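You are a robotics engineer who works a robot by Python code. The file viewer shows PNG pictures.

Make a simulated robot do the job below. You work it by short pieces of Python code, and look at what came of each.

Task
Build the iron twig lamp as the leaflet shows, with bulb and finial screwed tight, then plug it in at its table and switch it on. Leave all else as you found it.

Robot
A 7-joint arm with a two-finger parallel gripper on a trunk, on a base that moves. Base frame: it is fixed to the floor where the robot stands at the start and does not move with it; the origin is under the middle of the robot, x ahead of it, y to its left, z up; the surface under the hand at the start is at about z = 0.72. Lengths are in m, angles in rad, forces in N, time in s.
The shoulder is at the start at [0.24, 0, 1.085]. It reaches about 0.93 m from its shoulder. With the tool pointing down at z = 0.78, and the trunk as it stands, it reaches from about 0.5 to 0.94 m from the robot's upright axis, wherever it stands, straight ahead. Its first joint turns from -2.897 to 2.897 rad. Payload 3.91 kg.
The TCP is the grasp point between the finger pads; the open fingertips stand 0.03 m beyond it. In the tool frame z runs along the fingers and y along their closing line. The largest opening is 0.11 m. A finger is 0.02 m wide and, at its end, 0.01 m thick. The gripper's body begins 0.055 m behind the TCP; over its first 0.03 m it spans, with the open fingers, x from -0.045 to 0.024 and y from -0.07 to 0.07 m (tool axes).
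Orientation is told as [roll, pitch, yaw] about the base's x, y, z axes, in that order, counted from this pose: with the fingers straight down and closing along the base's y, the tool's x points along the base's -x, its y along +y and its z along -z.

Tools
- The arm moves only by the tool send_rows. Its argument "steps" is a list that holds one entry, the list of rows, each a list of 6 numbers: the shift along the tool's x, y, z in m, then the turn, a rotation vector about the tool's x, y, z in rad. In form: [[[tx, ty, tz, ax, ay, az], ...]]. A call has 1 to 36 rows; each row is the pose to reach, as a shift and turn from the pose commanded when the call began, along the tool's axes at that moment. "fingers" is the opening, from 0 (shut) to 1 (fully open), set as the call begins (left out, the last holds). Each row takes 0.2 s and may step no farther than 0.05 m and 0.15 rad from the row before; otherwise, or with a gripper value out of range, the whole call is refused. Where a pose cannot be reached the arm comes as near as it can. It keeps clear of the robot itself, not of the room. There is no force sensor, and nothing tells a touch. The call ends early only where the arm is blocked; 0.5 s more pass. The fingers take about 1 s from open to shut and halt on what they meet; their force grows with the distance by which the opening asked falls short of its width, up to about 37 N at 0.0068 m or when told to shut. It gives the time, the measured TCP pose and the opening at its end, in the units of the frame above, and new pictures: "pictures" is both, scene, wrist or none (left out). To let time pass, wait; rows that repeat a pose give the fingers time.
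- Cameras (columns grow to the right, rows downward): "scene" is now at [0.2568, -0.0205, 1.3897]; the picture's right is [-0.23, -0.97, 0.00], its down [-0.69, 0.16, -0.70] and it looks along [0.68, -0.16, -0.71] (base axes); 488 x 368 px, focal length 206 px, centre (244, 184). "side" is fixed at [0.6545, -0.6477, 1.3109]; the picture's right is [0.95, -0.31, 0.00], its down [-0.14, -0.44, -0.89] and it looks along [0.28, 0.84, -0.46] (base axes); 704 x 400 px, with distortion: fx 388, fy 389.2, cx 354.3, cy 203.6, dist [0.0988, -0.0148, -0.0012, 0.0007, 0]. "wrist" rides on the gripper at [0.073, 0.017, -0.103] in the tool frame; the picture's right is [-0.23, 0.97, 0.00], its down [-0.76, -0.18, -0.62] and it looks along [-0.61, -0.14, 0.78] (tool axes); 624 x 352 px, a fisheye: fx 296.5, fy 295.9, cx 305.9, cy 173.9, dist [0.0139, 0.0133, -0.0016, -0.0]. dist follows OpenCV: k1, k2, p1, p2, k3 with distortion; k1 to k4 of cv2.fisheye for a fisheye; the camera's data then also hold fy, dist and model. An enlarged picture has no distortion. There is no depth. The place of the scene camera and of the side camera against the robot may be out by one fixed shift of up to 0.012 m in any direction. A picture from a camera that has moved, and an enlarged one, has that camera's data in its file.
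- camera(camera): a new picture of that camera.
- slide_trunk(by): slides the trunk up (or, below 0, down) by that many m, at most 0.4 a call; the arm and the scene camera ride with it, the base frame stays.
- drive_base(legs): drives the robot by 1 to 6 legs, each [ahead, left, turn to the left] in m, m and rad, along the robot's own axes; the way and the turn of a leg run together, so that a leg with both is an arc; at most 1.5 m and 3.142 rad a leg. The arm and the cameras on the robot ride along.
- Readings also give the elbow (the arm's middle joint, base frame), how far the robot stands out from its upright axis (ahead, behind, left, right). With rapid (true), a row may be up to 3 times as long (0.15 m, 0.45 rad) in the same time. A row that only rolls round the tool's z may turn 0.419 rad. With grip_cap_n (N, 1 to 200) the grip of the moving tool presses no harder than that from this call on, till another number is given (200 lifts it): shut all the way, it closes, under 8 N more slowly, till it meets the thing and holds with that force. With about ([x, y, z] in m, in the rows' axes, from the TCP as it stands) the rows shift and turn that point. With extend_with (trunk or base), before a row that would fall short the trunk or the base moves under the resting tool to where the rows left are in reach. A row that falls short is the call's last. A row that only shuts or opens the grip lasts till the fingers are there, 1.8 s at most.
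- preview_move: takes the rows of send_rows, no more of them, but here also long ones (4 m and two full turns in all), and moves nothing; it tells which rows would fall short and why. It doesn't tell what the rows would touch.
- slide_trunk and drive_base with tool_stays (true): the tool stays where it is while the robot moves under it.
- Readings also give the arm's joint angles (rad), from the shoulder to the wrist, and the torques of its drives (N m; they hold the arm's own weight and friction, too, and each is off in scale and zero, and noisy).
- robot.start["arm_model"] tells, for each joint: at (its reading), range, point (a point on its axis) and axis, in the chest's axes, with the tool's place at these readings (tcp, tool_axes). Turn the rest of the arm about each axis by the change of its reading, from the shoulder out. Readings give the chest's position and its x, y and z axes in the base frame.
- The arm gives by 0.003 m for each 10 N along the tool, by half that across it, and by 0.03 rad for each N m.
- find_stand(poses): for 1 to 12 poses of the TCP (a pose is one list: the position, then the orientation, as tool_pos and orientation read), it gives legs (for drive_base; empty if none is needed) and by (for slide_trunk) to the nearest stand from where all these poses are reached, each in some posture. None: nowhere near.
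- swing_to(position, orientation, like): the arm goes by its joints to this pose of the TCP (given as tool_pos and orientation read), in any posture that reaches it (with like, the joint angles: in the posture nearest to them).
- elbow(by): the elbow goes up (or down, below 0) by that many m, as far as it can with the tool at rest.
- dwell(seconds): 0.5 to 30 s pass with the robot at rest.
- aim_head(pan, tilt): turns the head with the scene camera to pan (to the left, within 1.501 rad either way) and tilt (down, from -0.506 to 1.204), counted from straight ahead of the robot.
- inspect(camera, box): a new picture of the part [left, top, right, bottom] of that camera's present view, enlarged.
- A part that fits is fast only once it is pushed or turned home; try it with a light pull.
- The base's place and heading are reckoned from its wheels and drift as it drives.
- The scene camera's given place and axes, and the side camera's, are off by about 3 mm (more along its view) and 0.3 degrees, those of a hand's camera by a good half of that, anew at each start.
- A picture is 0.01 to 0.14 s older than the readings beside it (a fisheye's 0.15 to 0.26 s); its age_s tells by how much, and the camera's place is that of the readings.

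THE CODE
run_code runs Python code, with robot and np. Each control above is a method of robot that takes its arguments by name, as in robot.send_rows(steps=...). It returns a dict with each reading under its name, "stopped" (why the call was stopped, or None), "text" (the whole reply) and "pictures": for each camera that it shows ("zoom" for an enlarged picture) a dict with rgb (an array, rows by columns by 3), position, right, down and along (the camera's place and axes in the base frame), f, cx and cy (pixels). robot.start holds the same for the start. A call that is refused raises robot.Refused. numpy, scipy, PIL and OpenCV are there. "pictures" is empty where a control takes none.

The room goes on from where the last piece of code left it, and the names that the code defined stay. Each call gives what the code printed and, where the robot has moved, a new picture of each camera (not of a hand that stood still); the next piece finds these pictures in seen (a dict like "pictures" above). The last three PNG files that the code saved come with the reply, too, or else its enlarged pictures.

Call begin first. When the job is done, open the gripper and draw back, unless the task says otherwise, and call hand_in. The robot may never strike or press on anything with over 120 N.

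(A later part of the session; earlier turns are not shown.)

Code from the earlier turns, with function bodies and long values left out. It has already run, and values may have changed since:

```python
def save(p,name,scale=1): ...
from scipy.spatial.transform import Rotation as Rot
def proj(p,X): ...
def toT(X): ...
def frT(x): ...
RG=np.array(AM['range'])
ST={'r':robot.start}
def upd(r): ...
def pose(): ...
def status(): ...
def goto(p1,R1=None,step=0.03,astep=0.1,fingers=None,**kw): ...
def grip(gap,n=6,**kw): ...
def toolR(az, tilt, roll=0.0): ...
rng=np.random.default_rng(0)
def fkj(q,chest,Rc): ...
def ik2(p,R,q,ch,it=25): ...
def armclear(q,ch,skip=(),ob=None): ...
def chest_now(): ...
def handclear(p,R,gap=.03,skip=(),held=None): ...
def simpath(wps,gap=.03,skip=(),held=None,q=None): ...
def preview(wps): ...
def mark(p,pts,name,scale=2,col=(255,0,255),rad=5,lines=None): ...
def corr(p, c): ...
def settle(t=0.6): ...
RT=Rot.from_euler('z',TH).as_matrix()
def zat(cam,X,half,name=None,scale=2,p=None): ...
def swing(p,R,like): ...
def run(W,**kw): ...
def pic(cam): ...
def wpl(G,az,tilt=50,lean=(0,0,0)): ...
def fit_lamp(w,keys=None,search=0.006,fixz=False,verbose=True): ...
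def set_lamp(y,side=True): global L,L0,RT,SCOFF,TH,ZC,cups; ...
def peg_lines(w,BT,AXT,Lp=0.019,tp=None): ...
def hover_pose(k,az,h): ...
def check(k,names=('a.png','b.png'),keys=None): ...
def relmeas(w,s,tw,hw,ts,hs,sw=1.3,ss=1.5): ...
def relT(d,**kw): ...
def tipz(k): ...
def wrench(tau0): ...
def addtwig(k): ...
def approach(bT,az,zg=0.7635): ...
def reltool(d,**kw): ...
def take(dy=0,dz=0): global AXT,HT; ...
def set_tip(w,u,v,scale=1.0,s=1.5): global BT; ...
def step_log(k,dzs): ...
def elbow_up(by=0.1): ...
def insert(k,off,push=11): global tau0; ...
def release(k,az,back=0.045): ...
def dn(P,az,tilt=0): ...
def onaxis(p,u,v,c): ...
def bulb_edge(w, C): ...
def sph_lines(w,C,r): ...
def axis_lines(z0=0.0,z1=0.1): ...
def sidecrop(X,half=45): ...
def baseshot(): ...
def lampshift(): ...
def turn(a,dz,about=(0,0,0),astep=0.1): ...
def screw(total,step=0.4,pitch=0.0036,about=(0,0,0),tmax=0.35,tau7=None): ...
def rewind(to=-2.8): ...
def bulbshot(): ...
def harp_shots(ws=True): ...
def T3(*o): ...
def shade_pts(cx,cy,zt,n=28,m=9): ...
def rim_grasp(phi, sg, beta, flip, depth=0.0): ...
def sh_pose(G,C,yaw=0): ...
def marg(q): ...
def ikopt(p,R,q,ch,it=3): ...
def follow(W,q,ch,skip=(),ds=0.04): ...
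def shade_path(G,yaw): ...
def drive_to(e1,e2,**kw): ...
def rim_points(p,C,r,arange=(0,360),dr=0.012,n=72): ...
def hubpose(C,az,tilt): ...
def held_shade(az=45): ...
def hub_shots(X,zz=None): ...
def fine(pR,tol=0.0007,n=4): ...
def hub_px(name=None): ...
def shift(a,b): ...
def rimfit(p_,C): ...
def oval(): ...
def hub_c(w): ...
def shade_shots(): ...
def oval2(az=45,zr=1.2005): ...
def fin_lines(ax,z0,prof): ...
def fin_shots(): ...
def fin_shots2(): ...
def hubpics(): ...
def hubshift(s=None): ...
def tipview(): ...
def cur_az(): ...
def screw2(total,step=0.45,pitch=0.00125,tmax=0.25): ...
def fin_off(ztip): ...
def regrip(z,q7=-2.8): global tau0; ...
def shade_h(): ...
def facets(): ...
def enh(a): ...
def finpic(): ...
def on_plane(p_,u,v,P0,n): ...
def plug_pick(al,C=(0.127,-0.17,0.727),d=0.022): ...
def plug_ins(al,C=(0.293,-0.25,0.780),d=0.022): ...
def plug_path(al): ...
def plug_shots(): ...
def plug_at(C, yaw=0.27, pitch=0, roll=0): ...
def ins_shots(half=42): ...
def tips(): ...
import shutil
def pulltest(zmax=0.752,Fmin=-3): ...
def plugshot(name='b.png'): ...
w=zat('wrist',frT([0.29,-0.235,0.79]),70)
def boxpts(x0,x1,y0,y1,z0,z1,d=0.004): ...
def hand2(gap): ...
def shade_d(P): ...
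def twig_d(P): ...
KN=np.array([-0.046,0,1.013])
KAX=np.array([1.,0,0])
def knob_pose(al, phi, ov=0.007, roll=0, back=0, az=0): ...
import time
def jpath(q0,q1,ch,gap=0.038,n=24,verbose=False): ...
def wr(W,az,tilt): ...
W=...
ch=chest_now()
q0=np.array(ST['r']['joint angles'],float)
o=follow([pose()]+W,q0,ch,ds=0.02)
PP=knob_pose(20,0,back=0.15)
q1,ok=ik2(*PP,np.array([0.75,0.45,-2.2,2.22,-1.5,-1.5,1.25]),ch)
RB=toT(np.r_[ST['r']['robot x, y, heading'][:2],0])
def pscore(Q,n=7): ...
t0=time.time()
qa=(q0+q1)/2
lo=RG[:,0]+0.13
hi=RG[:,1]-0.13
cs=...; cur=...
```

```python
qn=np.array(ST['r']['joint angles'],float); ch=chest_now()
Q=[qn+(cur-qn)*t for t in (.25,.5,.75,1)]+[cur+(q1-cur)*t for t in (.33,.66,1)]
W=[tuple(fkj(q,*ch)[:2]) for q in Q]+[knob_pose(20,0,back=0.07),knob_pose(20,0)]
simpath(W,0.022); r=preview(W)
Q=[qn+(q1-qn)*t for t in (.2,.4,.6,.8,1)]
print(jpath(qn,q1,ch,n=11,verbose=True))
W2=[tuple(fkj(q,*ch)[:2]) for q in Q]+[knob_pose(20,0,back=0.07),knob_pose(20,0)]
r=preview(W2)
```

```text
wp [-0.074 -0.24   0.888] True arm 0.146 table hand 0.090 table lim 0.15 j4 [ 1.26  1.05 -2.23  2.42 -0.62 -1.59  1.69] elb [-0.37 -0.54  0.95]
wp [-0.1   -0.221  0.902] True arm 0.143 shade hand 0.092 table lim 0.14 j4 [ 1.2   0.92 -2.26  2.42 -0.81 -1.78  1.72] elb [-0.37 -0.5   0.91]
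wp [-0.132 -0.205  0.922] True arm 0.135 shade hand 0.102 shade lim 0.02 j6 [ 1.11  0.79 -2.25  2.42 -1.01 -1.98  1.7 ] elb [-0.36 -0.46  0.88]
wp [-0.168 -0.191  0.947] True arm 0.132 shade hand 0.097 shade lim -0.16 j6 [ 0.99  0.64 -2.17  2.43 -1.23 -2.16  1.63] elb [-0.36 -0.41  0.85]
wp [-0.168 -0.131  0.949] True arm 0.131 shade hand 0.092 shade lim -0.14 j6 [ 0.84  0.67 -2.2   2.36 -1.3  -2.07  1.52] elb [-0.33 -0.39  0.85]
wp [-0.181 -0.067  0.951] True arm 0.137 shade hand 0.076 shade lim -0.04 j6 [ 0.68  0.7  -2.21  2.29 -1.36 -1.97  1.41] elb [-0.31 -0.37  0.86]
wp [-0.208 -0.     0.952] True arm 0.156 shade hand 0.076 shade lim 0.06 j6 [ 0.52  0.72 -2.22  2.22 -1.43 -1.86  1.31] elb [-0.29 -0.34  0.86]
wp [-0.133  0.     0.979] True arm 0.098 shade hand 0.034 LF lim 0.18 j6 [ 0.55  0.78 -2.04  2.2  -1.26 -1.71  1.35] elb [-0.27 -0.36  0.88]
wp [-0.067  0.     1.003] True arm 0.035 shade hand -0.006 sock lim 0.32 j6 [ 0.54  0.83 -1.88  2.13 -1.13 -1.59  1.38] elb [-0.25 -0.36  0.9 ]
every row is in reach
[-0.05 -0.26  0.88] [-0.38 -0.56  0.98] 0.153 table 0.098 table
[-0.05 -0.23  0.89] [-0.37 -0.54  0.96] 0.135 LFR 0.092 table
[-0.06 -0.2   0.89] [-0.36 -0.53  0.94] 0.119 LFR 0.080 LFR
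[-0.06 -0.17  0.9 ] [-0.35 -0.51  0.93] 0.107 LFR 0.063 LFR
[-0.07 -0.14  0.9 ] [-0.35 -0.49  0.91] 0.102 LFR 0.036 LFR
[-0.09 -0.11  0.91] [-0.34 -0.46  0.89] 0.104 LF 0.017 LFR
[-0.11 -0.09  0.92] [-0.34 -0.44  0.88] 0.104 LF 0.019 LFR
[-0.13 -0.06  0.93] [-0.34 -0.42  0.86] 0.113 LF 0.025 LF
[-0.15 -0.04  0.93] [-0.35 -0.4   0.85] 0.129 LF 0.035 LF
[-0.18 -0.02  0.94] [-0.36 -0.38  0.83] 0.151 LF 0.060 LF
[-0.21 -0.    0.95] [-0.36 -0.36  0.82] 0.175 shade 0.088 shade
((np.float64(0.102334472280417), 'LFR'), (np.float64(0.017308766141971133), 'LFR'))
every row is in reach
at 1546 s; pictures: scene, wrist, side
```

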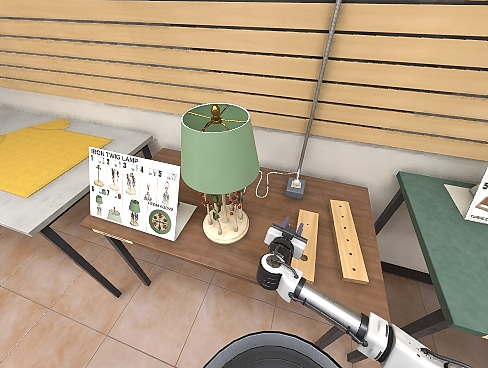

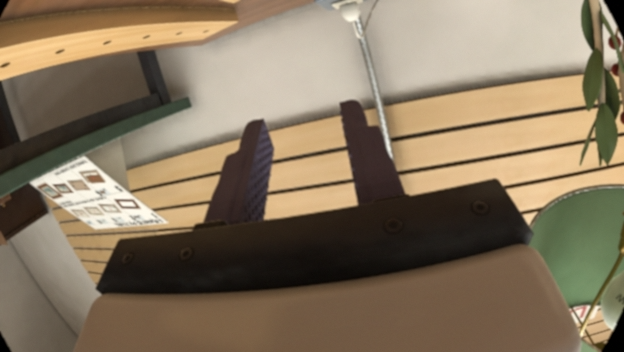

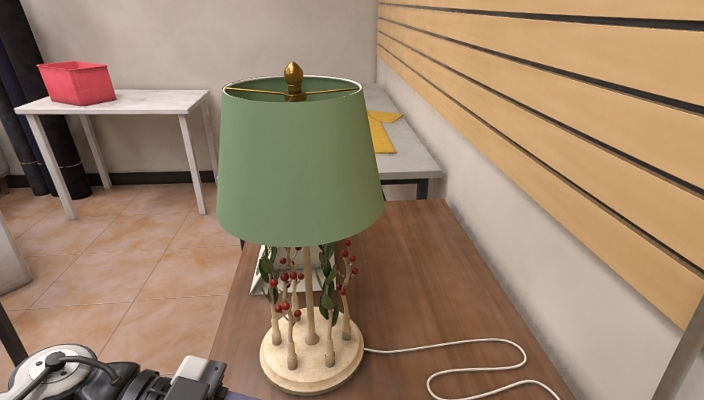

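```python
for p,R in W[:7]:
    r=goto(p,R,0.02,0.08); q=np.array(ST['r']['joint angles'],float); a=armclear(q,chest_now())
    print(toT(pose()[0]).round(3),q.round(2),toT(ST['r']['elbow']).round(2),a,r['stopped'])
    if r['stopped'] or a[0]<0.04 or np.linalg.norm(pose()[0]-p)>0.01: break
settle(); status()
w=zat('wrist',frT(KN),55); mark(w,[frT(KN)],'a.png',1.5)
print(lampshift())
```

```text
[-0.074 -0.242  0.89 ] [ 1.27  1.05 -2.23  2.42 -0.62 -1.59  1.68] [-0.38 -0.54  0.94] (np.float64(0.14716736383726858), 'table') None
[-0.101 -0.218  0.9  ] [ 1.21  0.91 -2.26  2.42 -0.82 -1.78  1.71] [-0.37 -0.5   0.91] (np.float64(0.14298729361566687), 'shade') None
[-0.131 -0.205  0.923] [ 1.27  0.66 -2.3   2.43 -1.09 -1.84  1.61] [-0.41 -0.44  0.85] (np.float64(0.13466952431877893), 'shade') None
[-0.169 -0.194  0.948] [ 1.26  0.47 -2.32  2.43 -1.34 -1.96  1.56] [-0.43 -0.38  0.82] (np.float64(0.13236969098997958), 'shade') None
[-0.168 -0.129  0.949] [ 1.13  0.47 -2.34  2.36 -1.43 -1.82  1.46] [-0.41 -0.38  0.81] (np.float64(0.13466118587357234), 'shade') None
[-0.182 -0.067  0.952] [ 1.02  0.48 -2.37  2.29 -1.5  -1.69  1.37] [-0.4  -0.37  0.82] (np.float64(0.14721711920218633), 'shade') None
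[-0.208  0.001  0.95 ] [ 0.87  0.49 -2.36  2.22 -1.58 -1.56  1.3 ] [-0.38 -0.36  0.82] (np.float64(0.17404900088956055), 'shade') None
t 1554.6 T [-0.2076  0.0003  0.95  ] z_tool(T) [ 0.9394 -0.003   0.3427] x_tool(T) [ 0.3427  0.0024 -0.9394] gap 0.038 
 q [0.873, 0.494, -2.363, 2.218, -1.581, -1.562, 1.295] tau [-0.32, 1.41, 2.48, 7.31, -1.08, 0.36, -0.01] elbowT [-0.3824 -0.3564  0.8192] chest z 1.1465
[(0, 0), (0, 0), (0, 0)]
at 1555 s; pictures: scene, wrist, side, a.png
```

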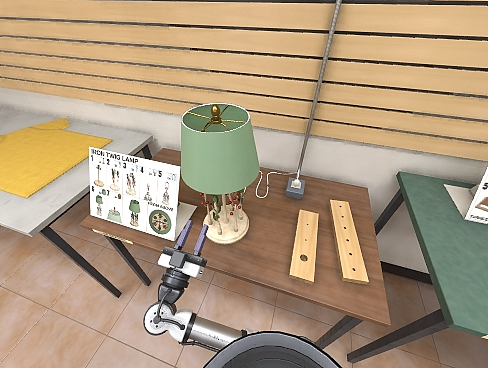

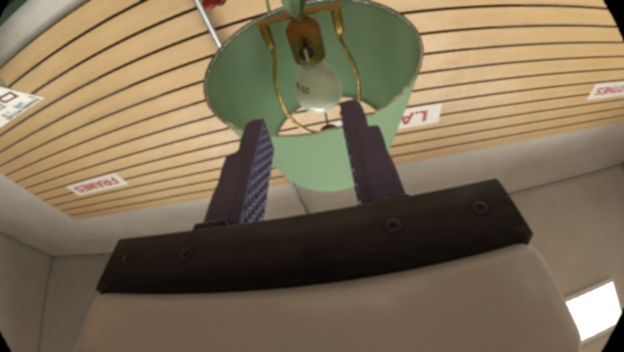

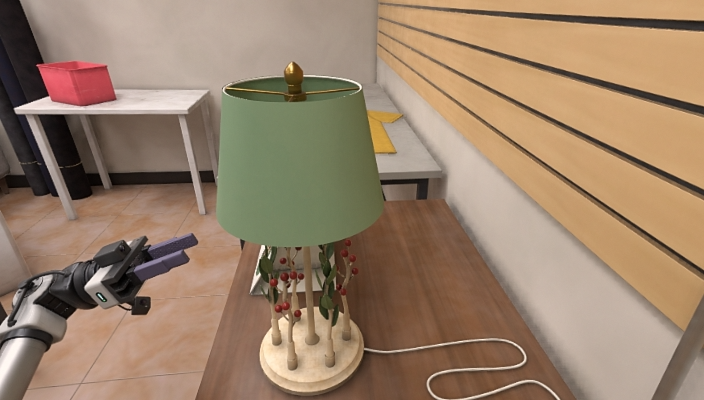

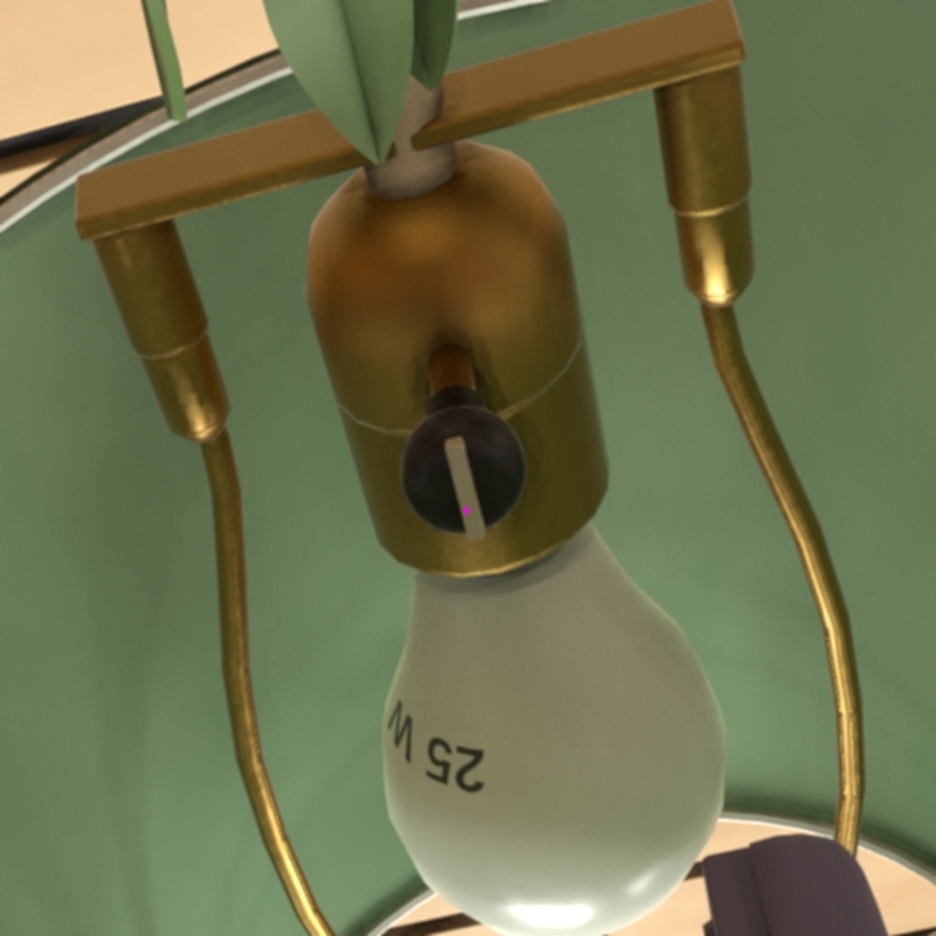

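```python
KV=[w]; KF=[pic('wrist')]
W=[(frT([-0.19,0.085,0.975]),toolR(-8,105)),(frT([-0.19,0,0.975]),toolR(0,105)),(frT([-0.17,-0.10,0.975]),toolR(12,105)),(frT([-0.17,-0.03,0.98]),toolR(4,108)),knob_pose(20,0,back=0.08)]
simpath(W,0.038); r=preview(W)
if 'every row is in reach' in r['text']:
    for i,(p,R) in enumerate(W):
        r=goto(p,R,0.02,0.08)
        if r['stopped']: break
        if i in (0,2,4):
            settle(); w=zat('wrist',frT(KN+[0.008,0,0]),30); KV.append(w); KF.append(pic('wrist')); mark(w,[frT(KN)],'%s.png'%'abc'[i//2],1.5)
status()
```

```text
wp [-0.19   0.085  0.975] True arm 0.160 shade hand 0.067 shade lim 0.27 j3 [ 0.79 -0.1  -2.01  2.   -1.8  -1.24  1.15] elb [-0.51 -0.2   0.79]
wp [-0.19  -0.     0.975] True arm 0.145 shade hand 0.058 shade lim 0.27 j4 [ 0.82  0.48 -2.24  2.3  -1.44 -1.54  1.18] elb [-0.38 -0.35  0.82]
wp [-0.17  -0.1    0.975] True arm 0.142 shade hand 0.054 shade lim 0.04 j4 [ 1.1   0.99 -2.46  2.52 -1.27 -1.46  1.53] elb [-0.34 -0.5   0.93]
wp [-0.17 -0.03  0.98] True arm 0.129 shade hand 0.043 shade lim 0.08 j4 [ 0.89  0.66 -2.28  2.35 -1.38 -1.52  1.3 ] elb [-0.34 -0.4   0.85]
wp [-0.142 -0.     0.975] True arm 0.107 shade hand 0.039 shade lim 0.26 j4 [ 0.78  0.53 -2.11  2.2  -1.43 -1.46  1.29] elb [-0.35 -0.35  0.83]
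every row is in reach
t 1563.1 T [-0.1408 -0.0002  0.9757] z_tool(T) [0.9374 0.0049 0.3483] x_tool(T) [ 0.3483  0.0028 -0.9374] gap 0.038 
 q [0.806, 0.517, -2.115, 2.204, -1.438, -1.428, 1.288] tau [-0.47, 3.97, 3.33, 7.4, -1.08, 0.36, -0.04] elbowT [-0.3617 -0.354   0.8257] chest z 1.1465
at 1563 s; pictures: scene, wrist, side, a.png, b.png, c.png
```

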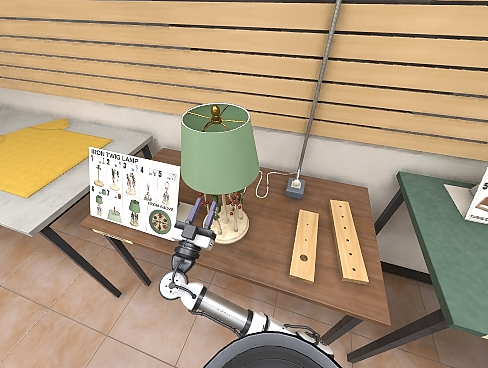

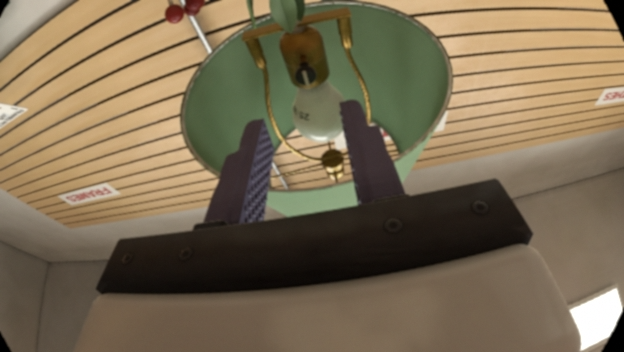

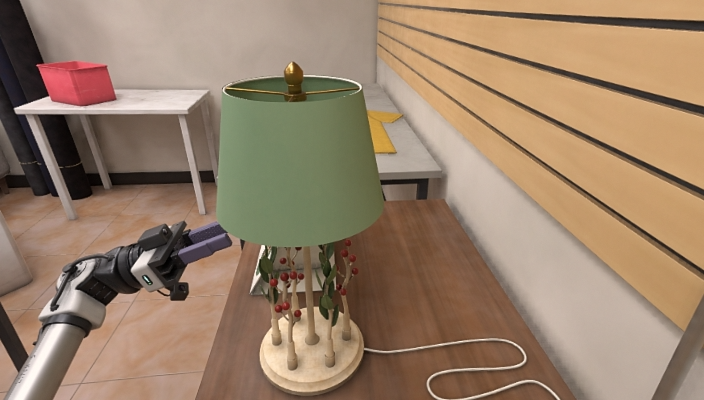

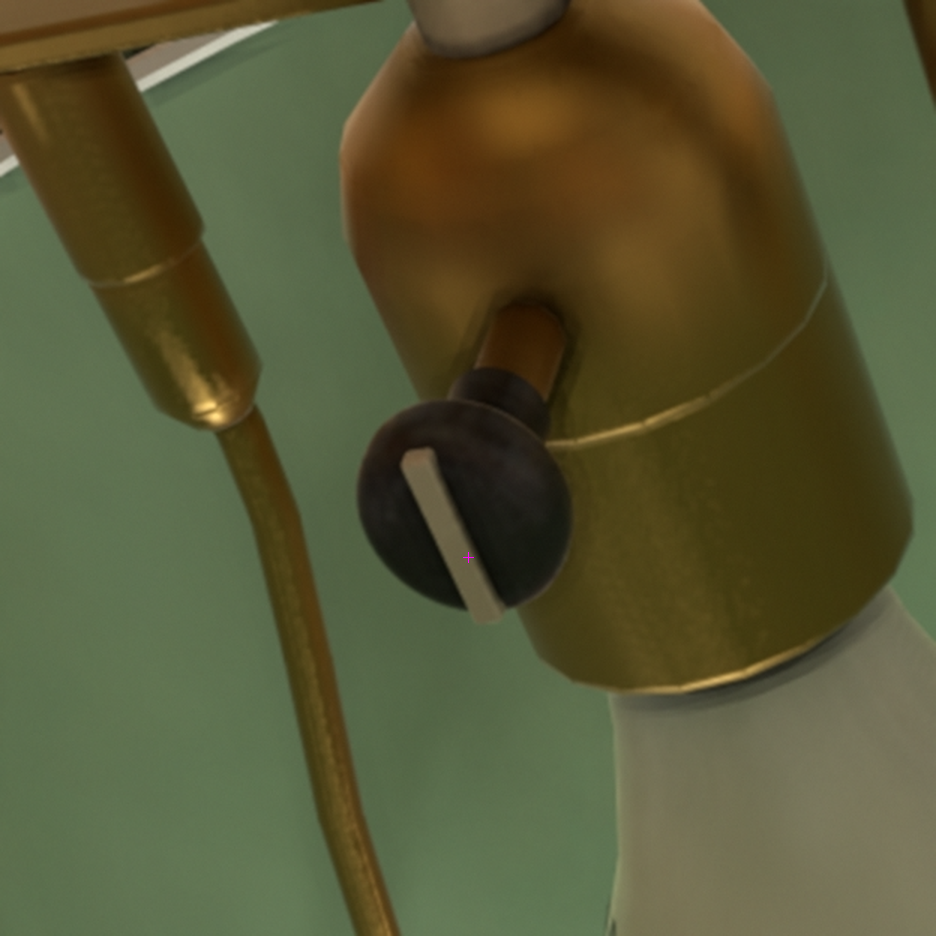

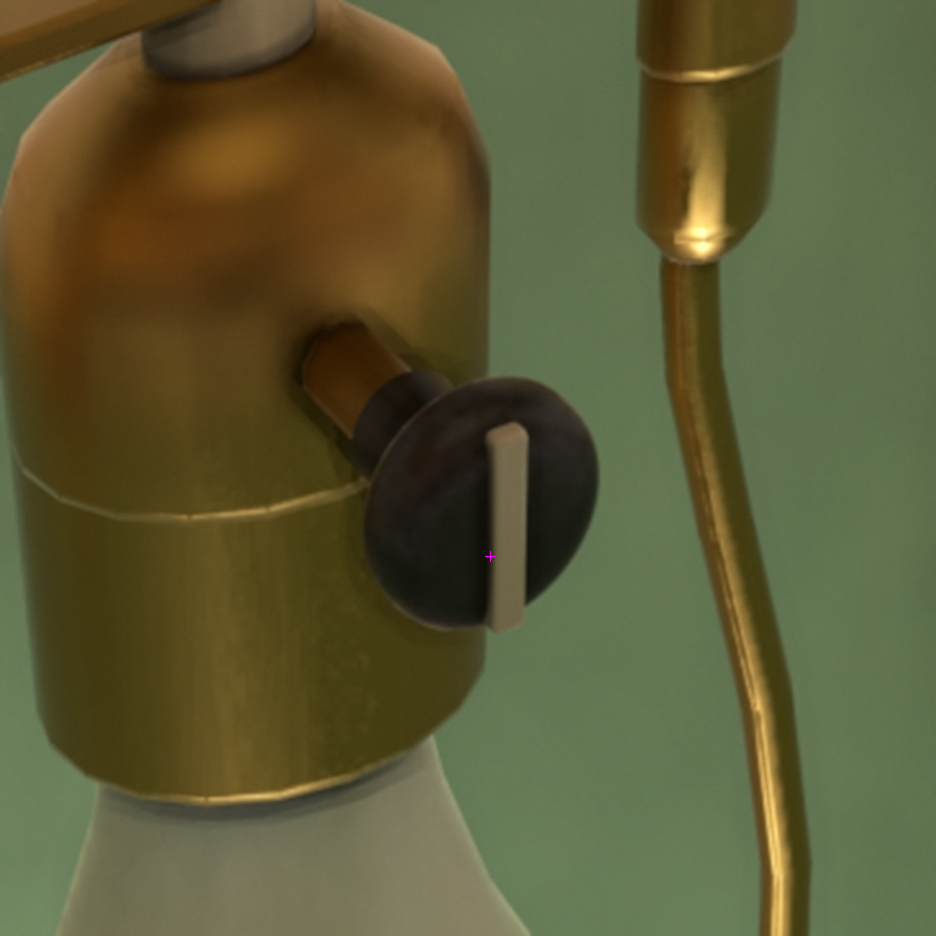

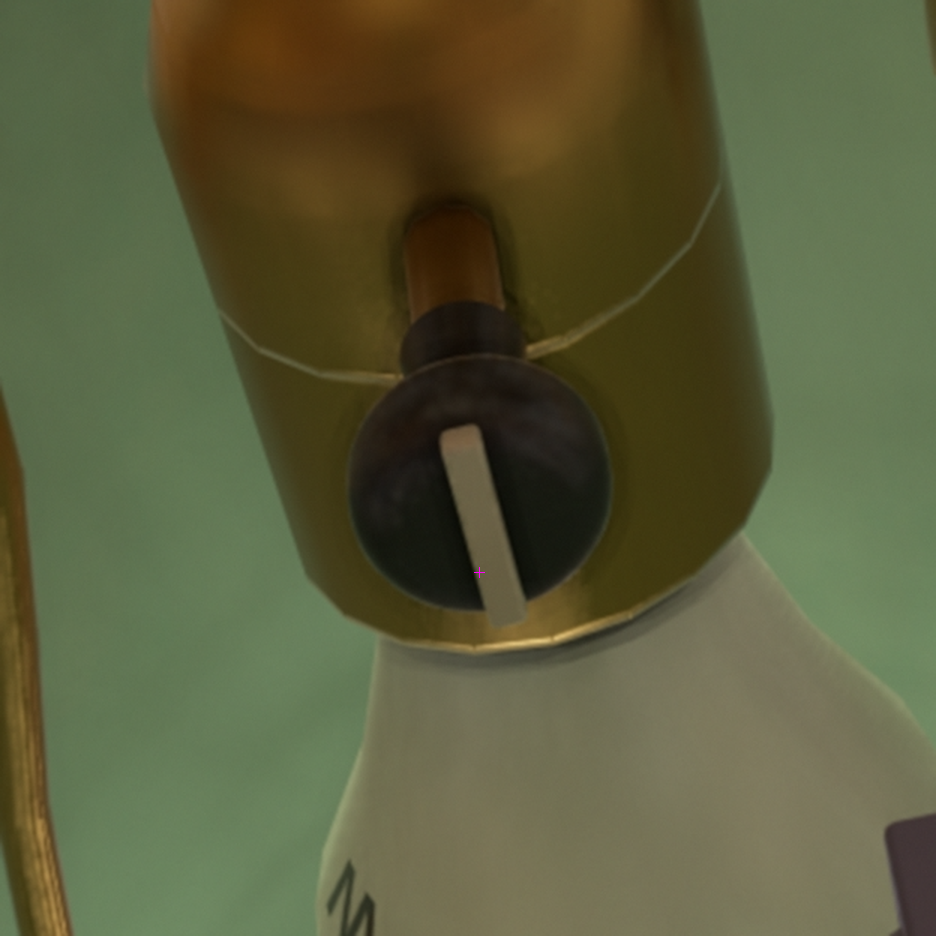

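```python
def tr(uv): return T3(*[(p,u,v,1.5) for p,(u,v) in zip(KV,uv)])
kc=tr([(464,468),(465,505),(481,502),(480,482)])
m0=tr([(454,441),(417,460),(506,433),(460,436)])
m1=tr([(474,536),(487,616),(507,626),(508,620)])
rt=tr([(451,367),(528,335),(342,362),(449,248)])
print(kc,m0,m1,rt)
rim=[frT([0.125*np.cos(a),0.125*np.sin(a),1.033]) for a in np.linspace(0,2*np.pi,48,endpoint=False)]
for i,n in zip((1,2,3),'abc'): mark(KF[i],rim+[frT([-0.064,0,0.967])],n+'.png',2)
```

```text
(array([ 0.7034, -0.0968,  1.01  ]), [0.0007, 0.0007, 0.0008, 0.0008]) (array([ 0.6997, -0.0959,  1.0036]), [0.0007, 0.0009, 0.0008, 0.0009]) (array([ 0.699 , -0.096 ,  1.0168]), [0.0007, 0.0005, 0.0008, 0.0008]) (array([ 0.7252, -0.1021,  1.0102]), [0.0004, 0.0006, 0.0006, 0.0008])
at 1563 s; pictures: a.png, b.png, c.png
```

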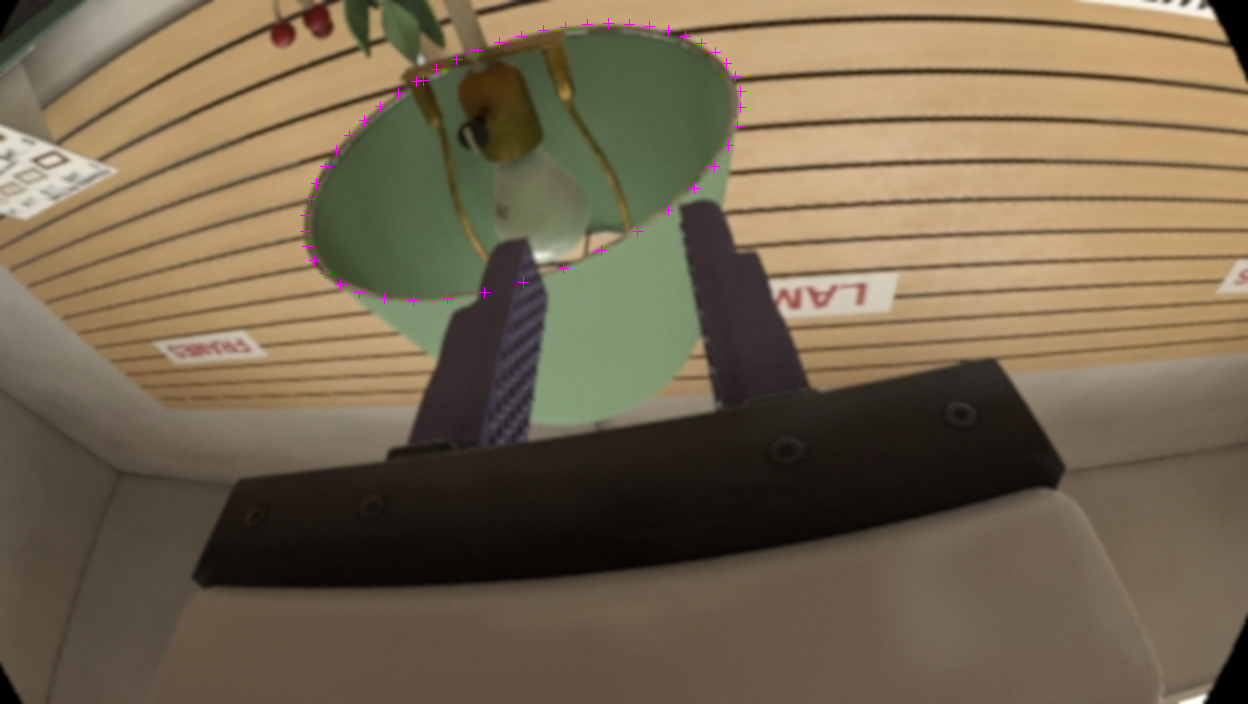

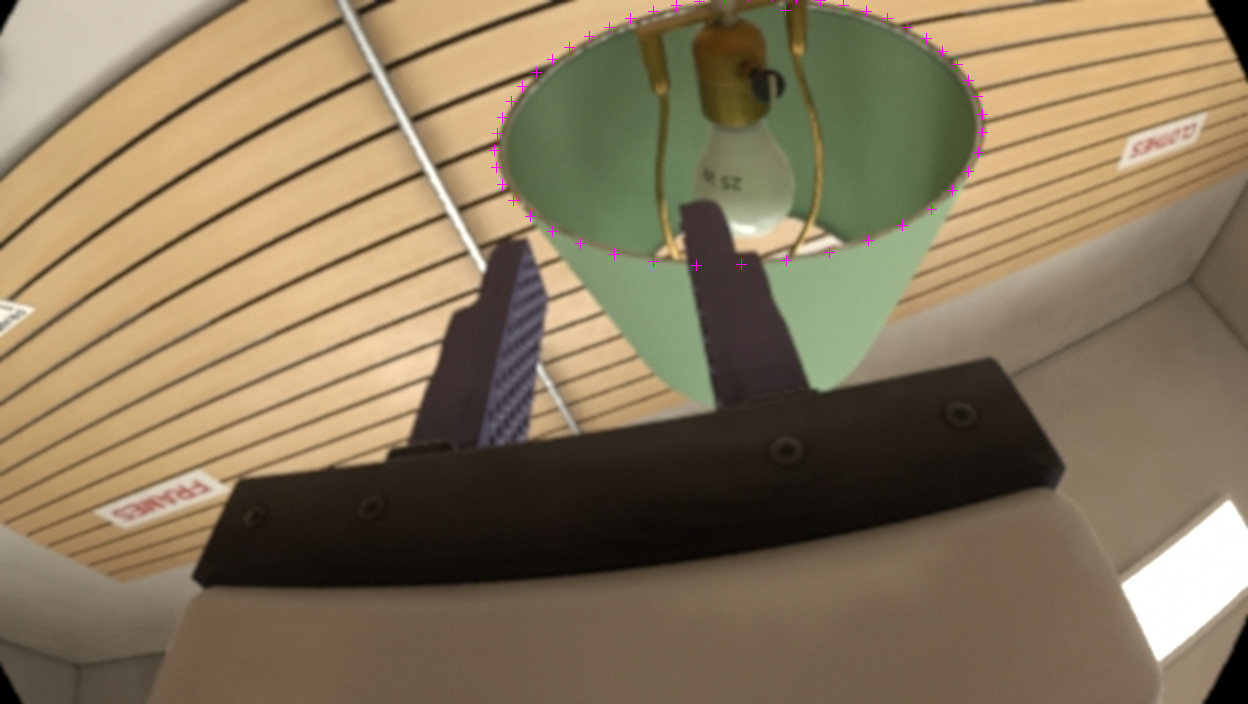

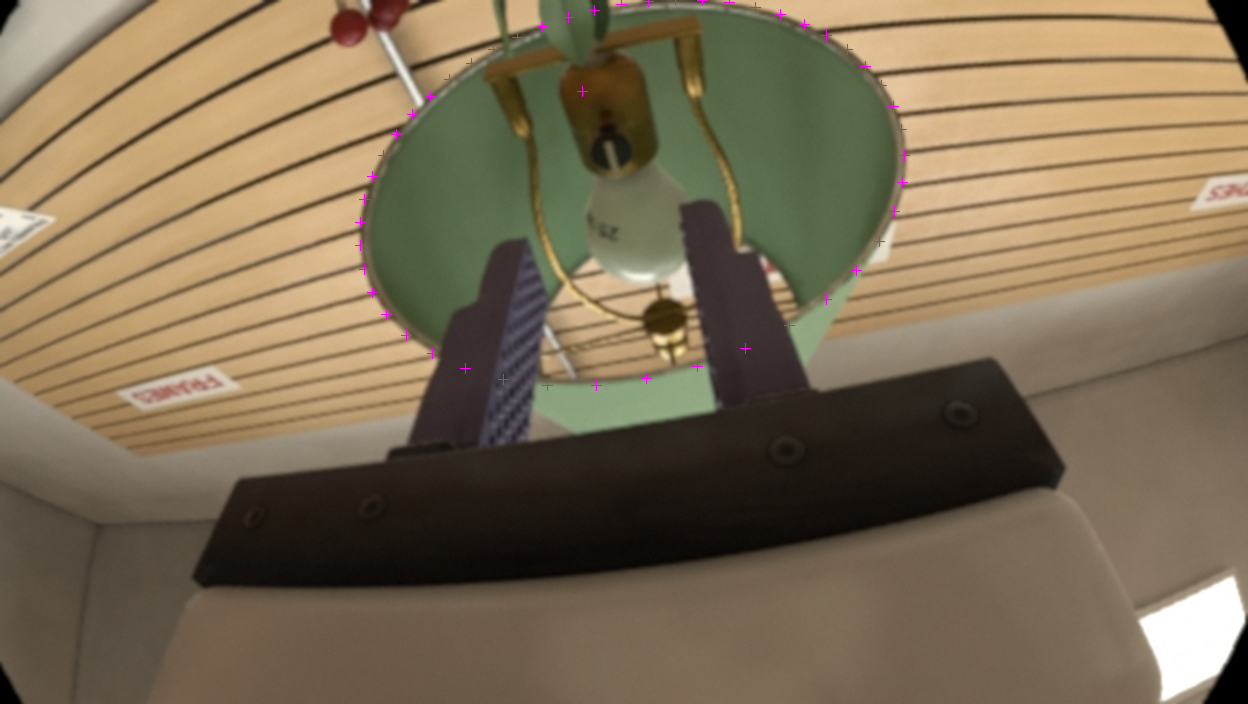

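```python
KC=toT(kc[0]); print(KC,toT(m0[0]),toT(m1[0]),toT(rt[0]))
ax=toT(rt[0])-(toT(m0[0])+toT(m1[0]))/2; print('axis',ax/np.linalg.norm(ax))
def kpose(phi,al=20,ov=0.0055,back=0,dx=0.0015):
    # the knob's centre lies ov behind the finger ends, dx toward the pads' upper edge
    R=Rot.from_rotvec(RT@KAX*np.radians(phi)).as_matrix()@toolR(0,90+al,0)
    return frT(KC)-R@np.array([-dx,0,0.03-ov+back]),R
H3=hand2(0.030)
for phi in (-40,-30,-15,0,15,30,40):
    s=''
    for back in (0.08,0.05,0.025,0):
        p,R=kpose(phi,back=back); P=toT(H3@R.T+p); s+='  %3.0f/%2.0f'%(shade_d(P).min()*1e3,twig_d(P).min()*1e3)
    print(phi,s)
W=[kpose(-30,back=0.08),kpose(-30,back=0.025),kpose(-30),kpose(0),kpose(35),kpose(35,back=0.05)]
simpath(W,0.03,skip=('sock',)); r=preview(W)
if 'every row is in reach' in r['text']:
    grip(0.030,4); run(W[:2],step=0.01,astep=0.08)
    w=zat('wrist',frT(KC+[-0.012,0,-0.003]),50); mark(w,[frT(KC)],'a.png',1.5)
    s=zat('side',frT([-0.11,0,1.0]),70); save(s,'b.png',1.5)
```

```text
[-0.0428  0.0007  1.01  ] [-0.0465  0.0007  1.0036] [-0.0472  0.0005  1.0168] [-0.0203  0.0007  1.0102]
axis [1.    0.005 0.001]
-40    21/27   14/12    7/ 7    5/ 4
-30    26/27   20/14   14/12    7/ 9
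-15    34/30   30/19   24/18    9/15
0    41/33   38/24   35/23   12/15
15    34/30   29/19   24/18   10/15
30    26/27   20/14   14/11    7/ 9
40    21/27   14/12    7/ 7    5/ 3
wp [-0.14  -0.018  0.978] True arm 0.104 shade hand 0.029 shade lim 0.23 j4 [ 0.88  0.72 -2.21  2.33 -1.27 -1.39  0.83] elb [-0.33 -0.41  0.86]
wp [-0.089 -0.008  0.994] True arm 0.053 shade hand 0.016 LF lim 0.26 j4 [ 0.82  0.7  -2.01  2.26 -1.16 -1.28  0.81] elb [-0.32 -0.4   0.86]
wp [-0.065 -0.004  1.002] True arm 0.032 shade hand 0.009 shade lim 0.33 j4 [ 0.77  0.69 -1.92  2.22 -1.11 -1.23  0.8 ] elb [-0.31 -0.39  0.86]
wp [-0.065  0.001  1.   ] True arm 0.033 shade hand 0.012 shade lim 0.36 j4 [ 0.68  0.51 -1.8   2.12 -1.31 -1.27  1.27] elb [-0.34 -0.34  0.83]
wp [-0.065  0.006  1.002] True arm 0.030 shade hand 0.007 shade lim 0.46 j4 [ 0.38  0.37 -1.49  2.04 -1.38 -1.4   1.78] elb [-0.36 -0.28  0.81]
wp [-0.112  0.016  0.988] True arm 0.044 shade hand 0.015 LF lim 0.49 j4 [ 0.45  0.3  -1.65  2.07 -1.49 -1.44  1.77] elb [-0.39 -0.27  0.8 ]
every row is in reach
t 1568.2 T [-0.0892 -0.0098  0.9957] z_tool(T) [0.9405 0.169  0.2947] x_tool(T) [ 0.3397 -0.4661 -0.8169] gap 0.0299 
 q [0.822, 0.696, -2.009, 2.265, -1.155, -1.272, 0.808] tau [-0.33, 6.23, 5.04, 6.43, -1.09, 0.27, 0.02] elbowT [-0.3238 -0.3968  0.8611] chest z 1.1453
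arm clear 0.054 shade
at 1568 s; pictures: scene, wrist, side, a.png, b.png
```

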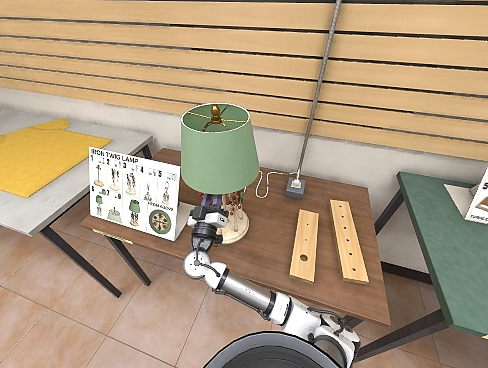

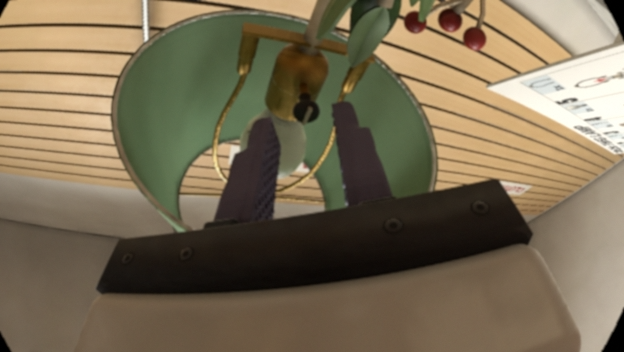

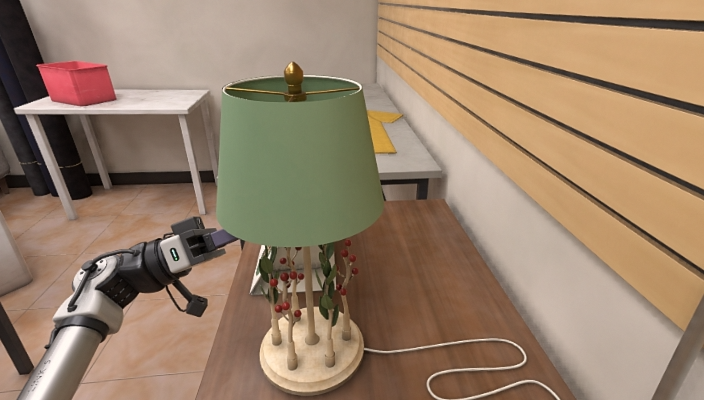

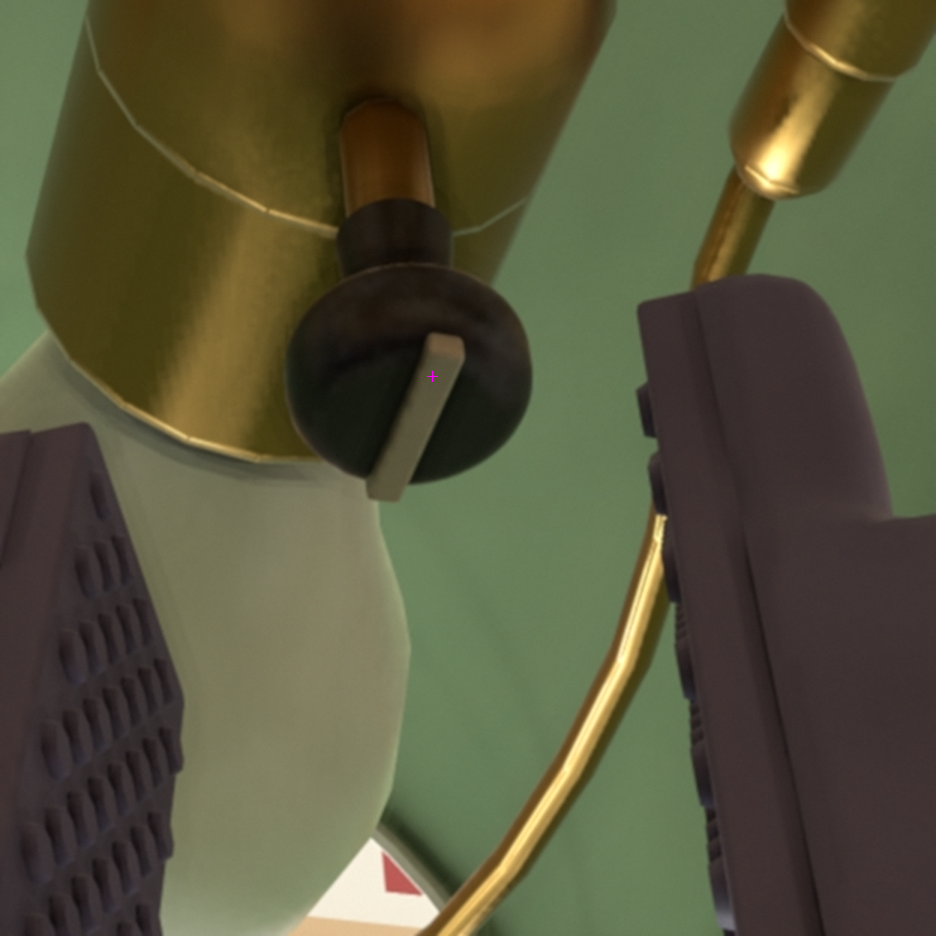

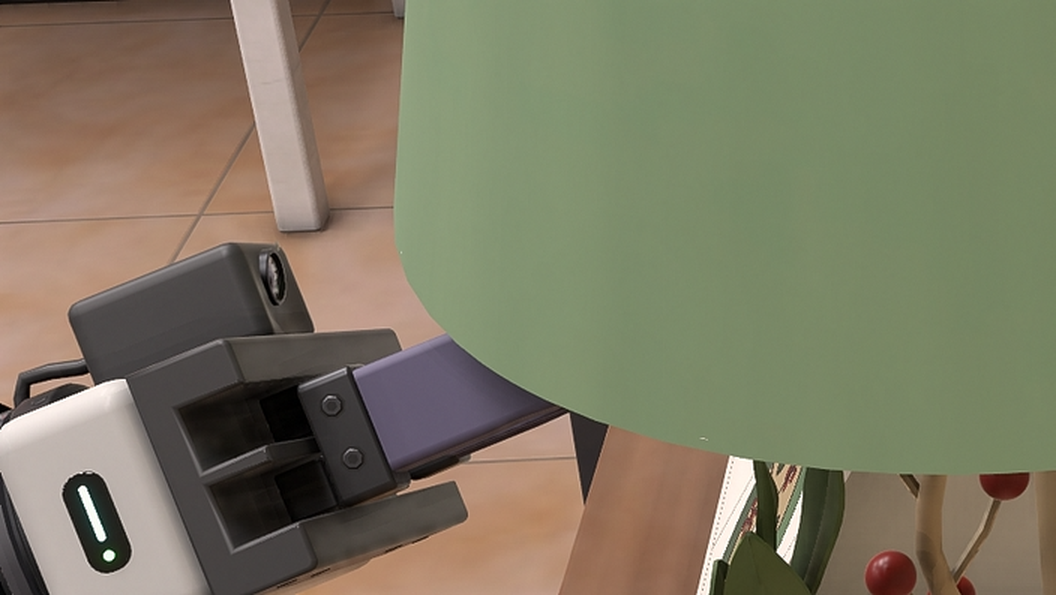

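```python
p,R=pose(); g=ST['r']['finger_gap']
print('model corners',proj(w,[p+R@np.array([0.01,s*g/2,0.03]) for s in (-1,1)])*1.5)
for uv in ((88,424),(640,304)):
    X=on_plane(w,uv[0]/1.5,uv[1]/1.5,p+R[:,2]*0.03,R[:,2]); print('corner in tool',R.T@(X-p))
X=on_plane(w,409/1.5,374/1.5,frT(KC),RT[:,0]); print('knob T',toT(X),'tool',R.T@(X-p), 'model',R.T@(frT(KC)-p))
KV.append(w)
k2=T3((KV[1],465,505,1.5),(KV[2],481,502,1.5),(KV[3],480,482,1.5),(w,409,374,1.5)); print(toT(k2[0]),k2[1])
```

```text
model corners [[ 99.6751 425.8808]
 [621.6006 312.7742]]
corner in tool [ 0.0102 -0.0156  0.03  ]
corner in tool [0.0103 0.016  0.03  ]
knob T [-0.0428 -0.0008  1.0102] tool [-0.0003  0.0006  0.0494] model [-0.0009  0.002   0.0496]
[-0.0422  0.0004  1.0107] [0.0005, 0.0008, 0.0012, 0.0009]
at 1568 s; pictures: none, as the robot has not moved
```

```python
KC=np.array([-0.0426,-0.0003,1.0103])
tau0=np.array(ST['r']['joint torques'])
reltool([0.0008,0.0004,0.0245]); settle(); status(); print(wrench(tau0))
def kshots():
    p,R=pose()
    w=zat('wrist',p+R@[0,0,0.024],50); mark(w,[frT(KC),p+R@[0,0,0.0245]],'a.png',1.5)
    s=zat('side',frT([-0.11,0,1.0]),70); save(s,'b.png',1.3)
    print('knob in tool (model)',R.T@(frT(KC)-p)); return w
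w=kshots(); print(lampshift())
```

```text
t 1570.4 T [-0.0675 -0.0028  1.0011] z_tool(T) [0.9405 0.169  0.2947] x_tool(T) [ 0.3397 -0.4661 -0.8169] gap 0.0299 
 q [0.771, 0.689, -1.915, 2.22, -1.114, -1.23, 0.801] tau [-0.5, 6.9, 5.12, 6.53, -1.05, 0.3, 0.0] elbowT [-0.3121 -0.3859  0.8601] chest z 1.1453
[-1.1467 -1.127  -1.0106]
knob in tool (model) [-0.0003 -0.0024  0.0265]
[(0, 0), (0, 0), (0, 0)]
at 1570 s; pictures: scene, wrist, side, a.png, b.png
```

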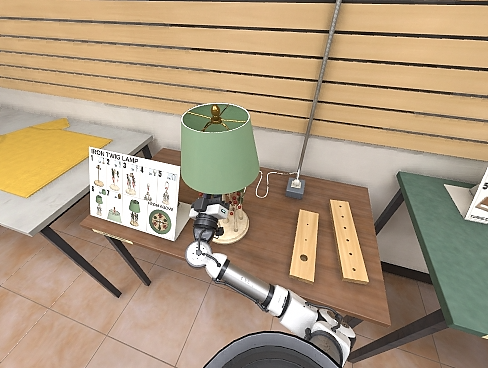

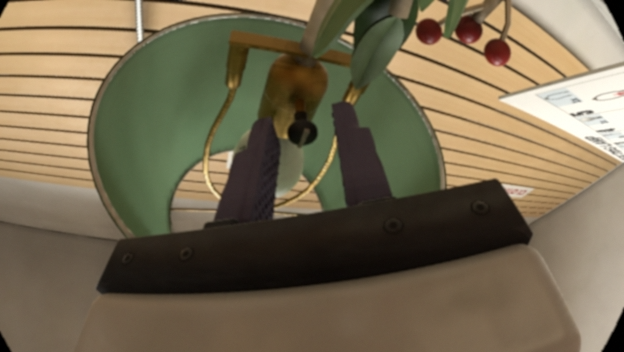

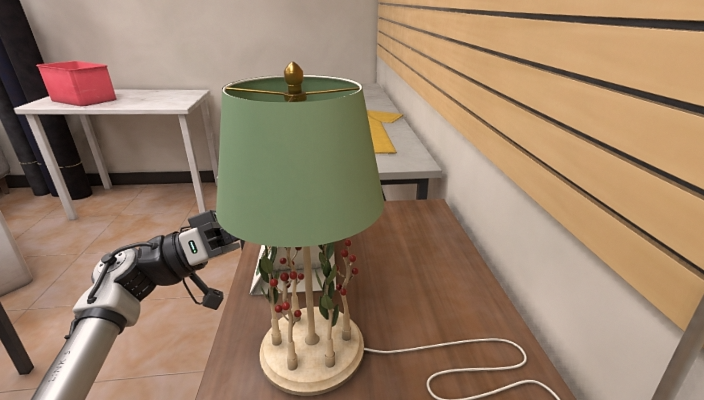

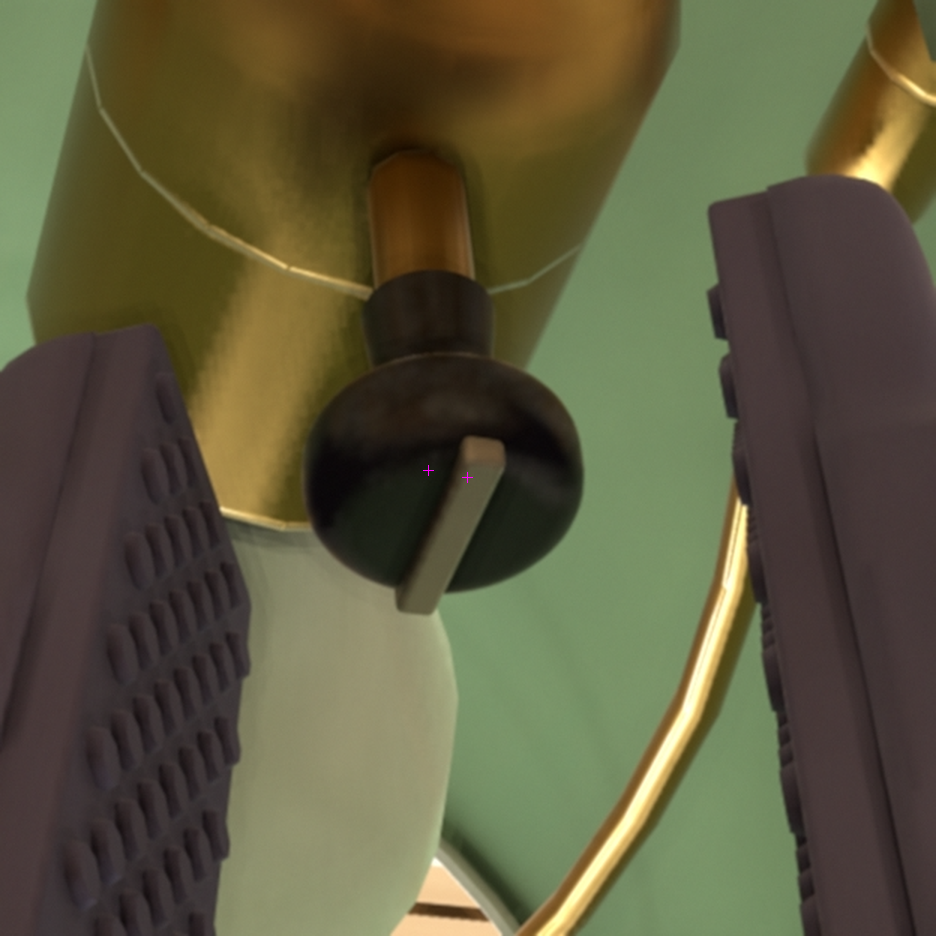

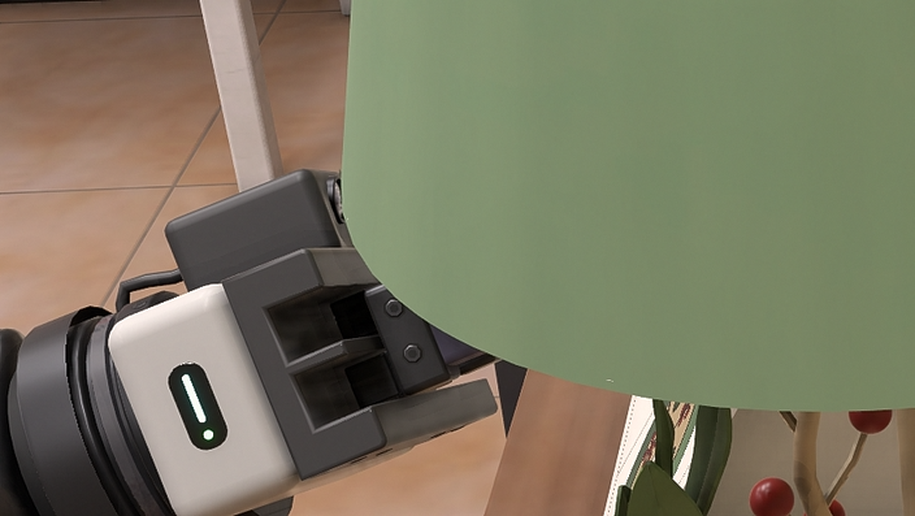

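```python
def knob_px(w,guess=(445,472)):
    # centre of the dark knob in an enlarged picture (scale 1.5), by its outline left and right
    return guess
reltool([0.0003,-0.0014,0.001]); settle(); w=kshots(); shutil.copy('a.png','c.png')
p,R=pose(); print(R.T@(on_plane(w,467/1.5,477/1.5,frT(KC),RT[:,0])-p))
```

```text
knob in tool (model) [-0.0005  0.0001  0.0242]
[0.0004 0.0001 0.0239]
at 1572 s; pictures: scene, wrist, side, a.png, b.png, c.png
```

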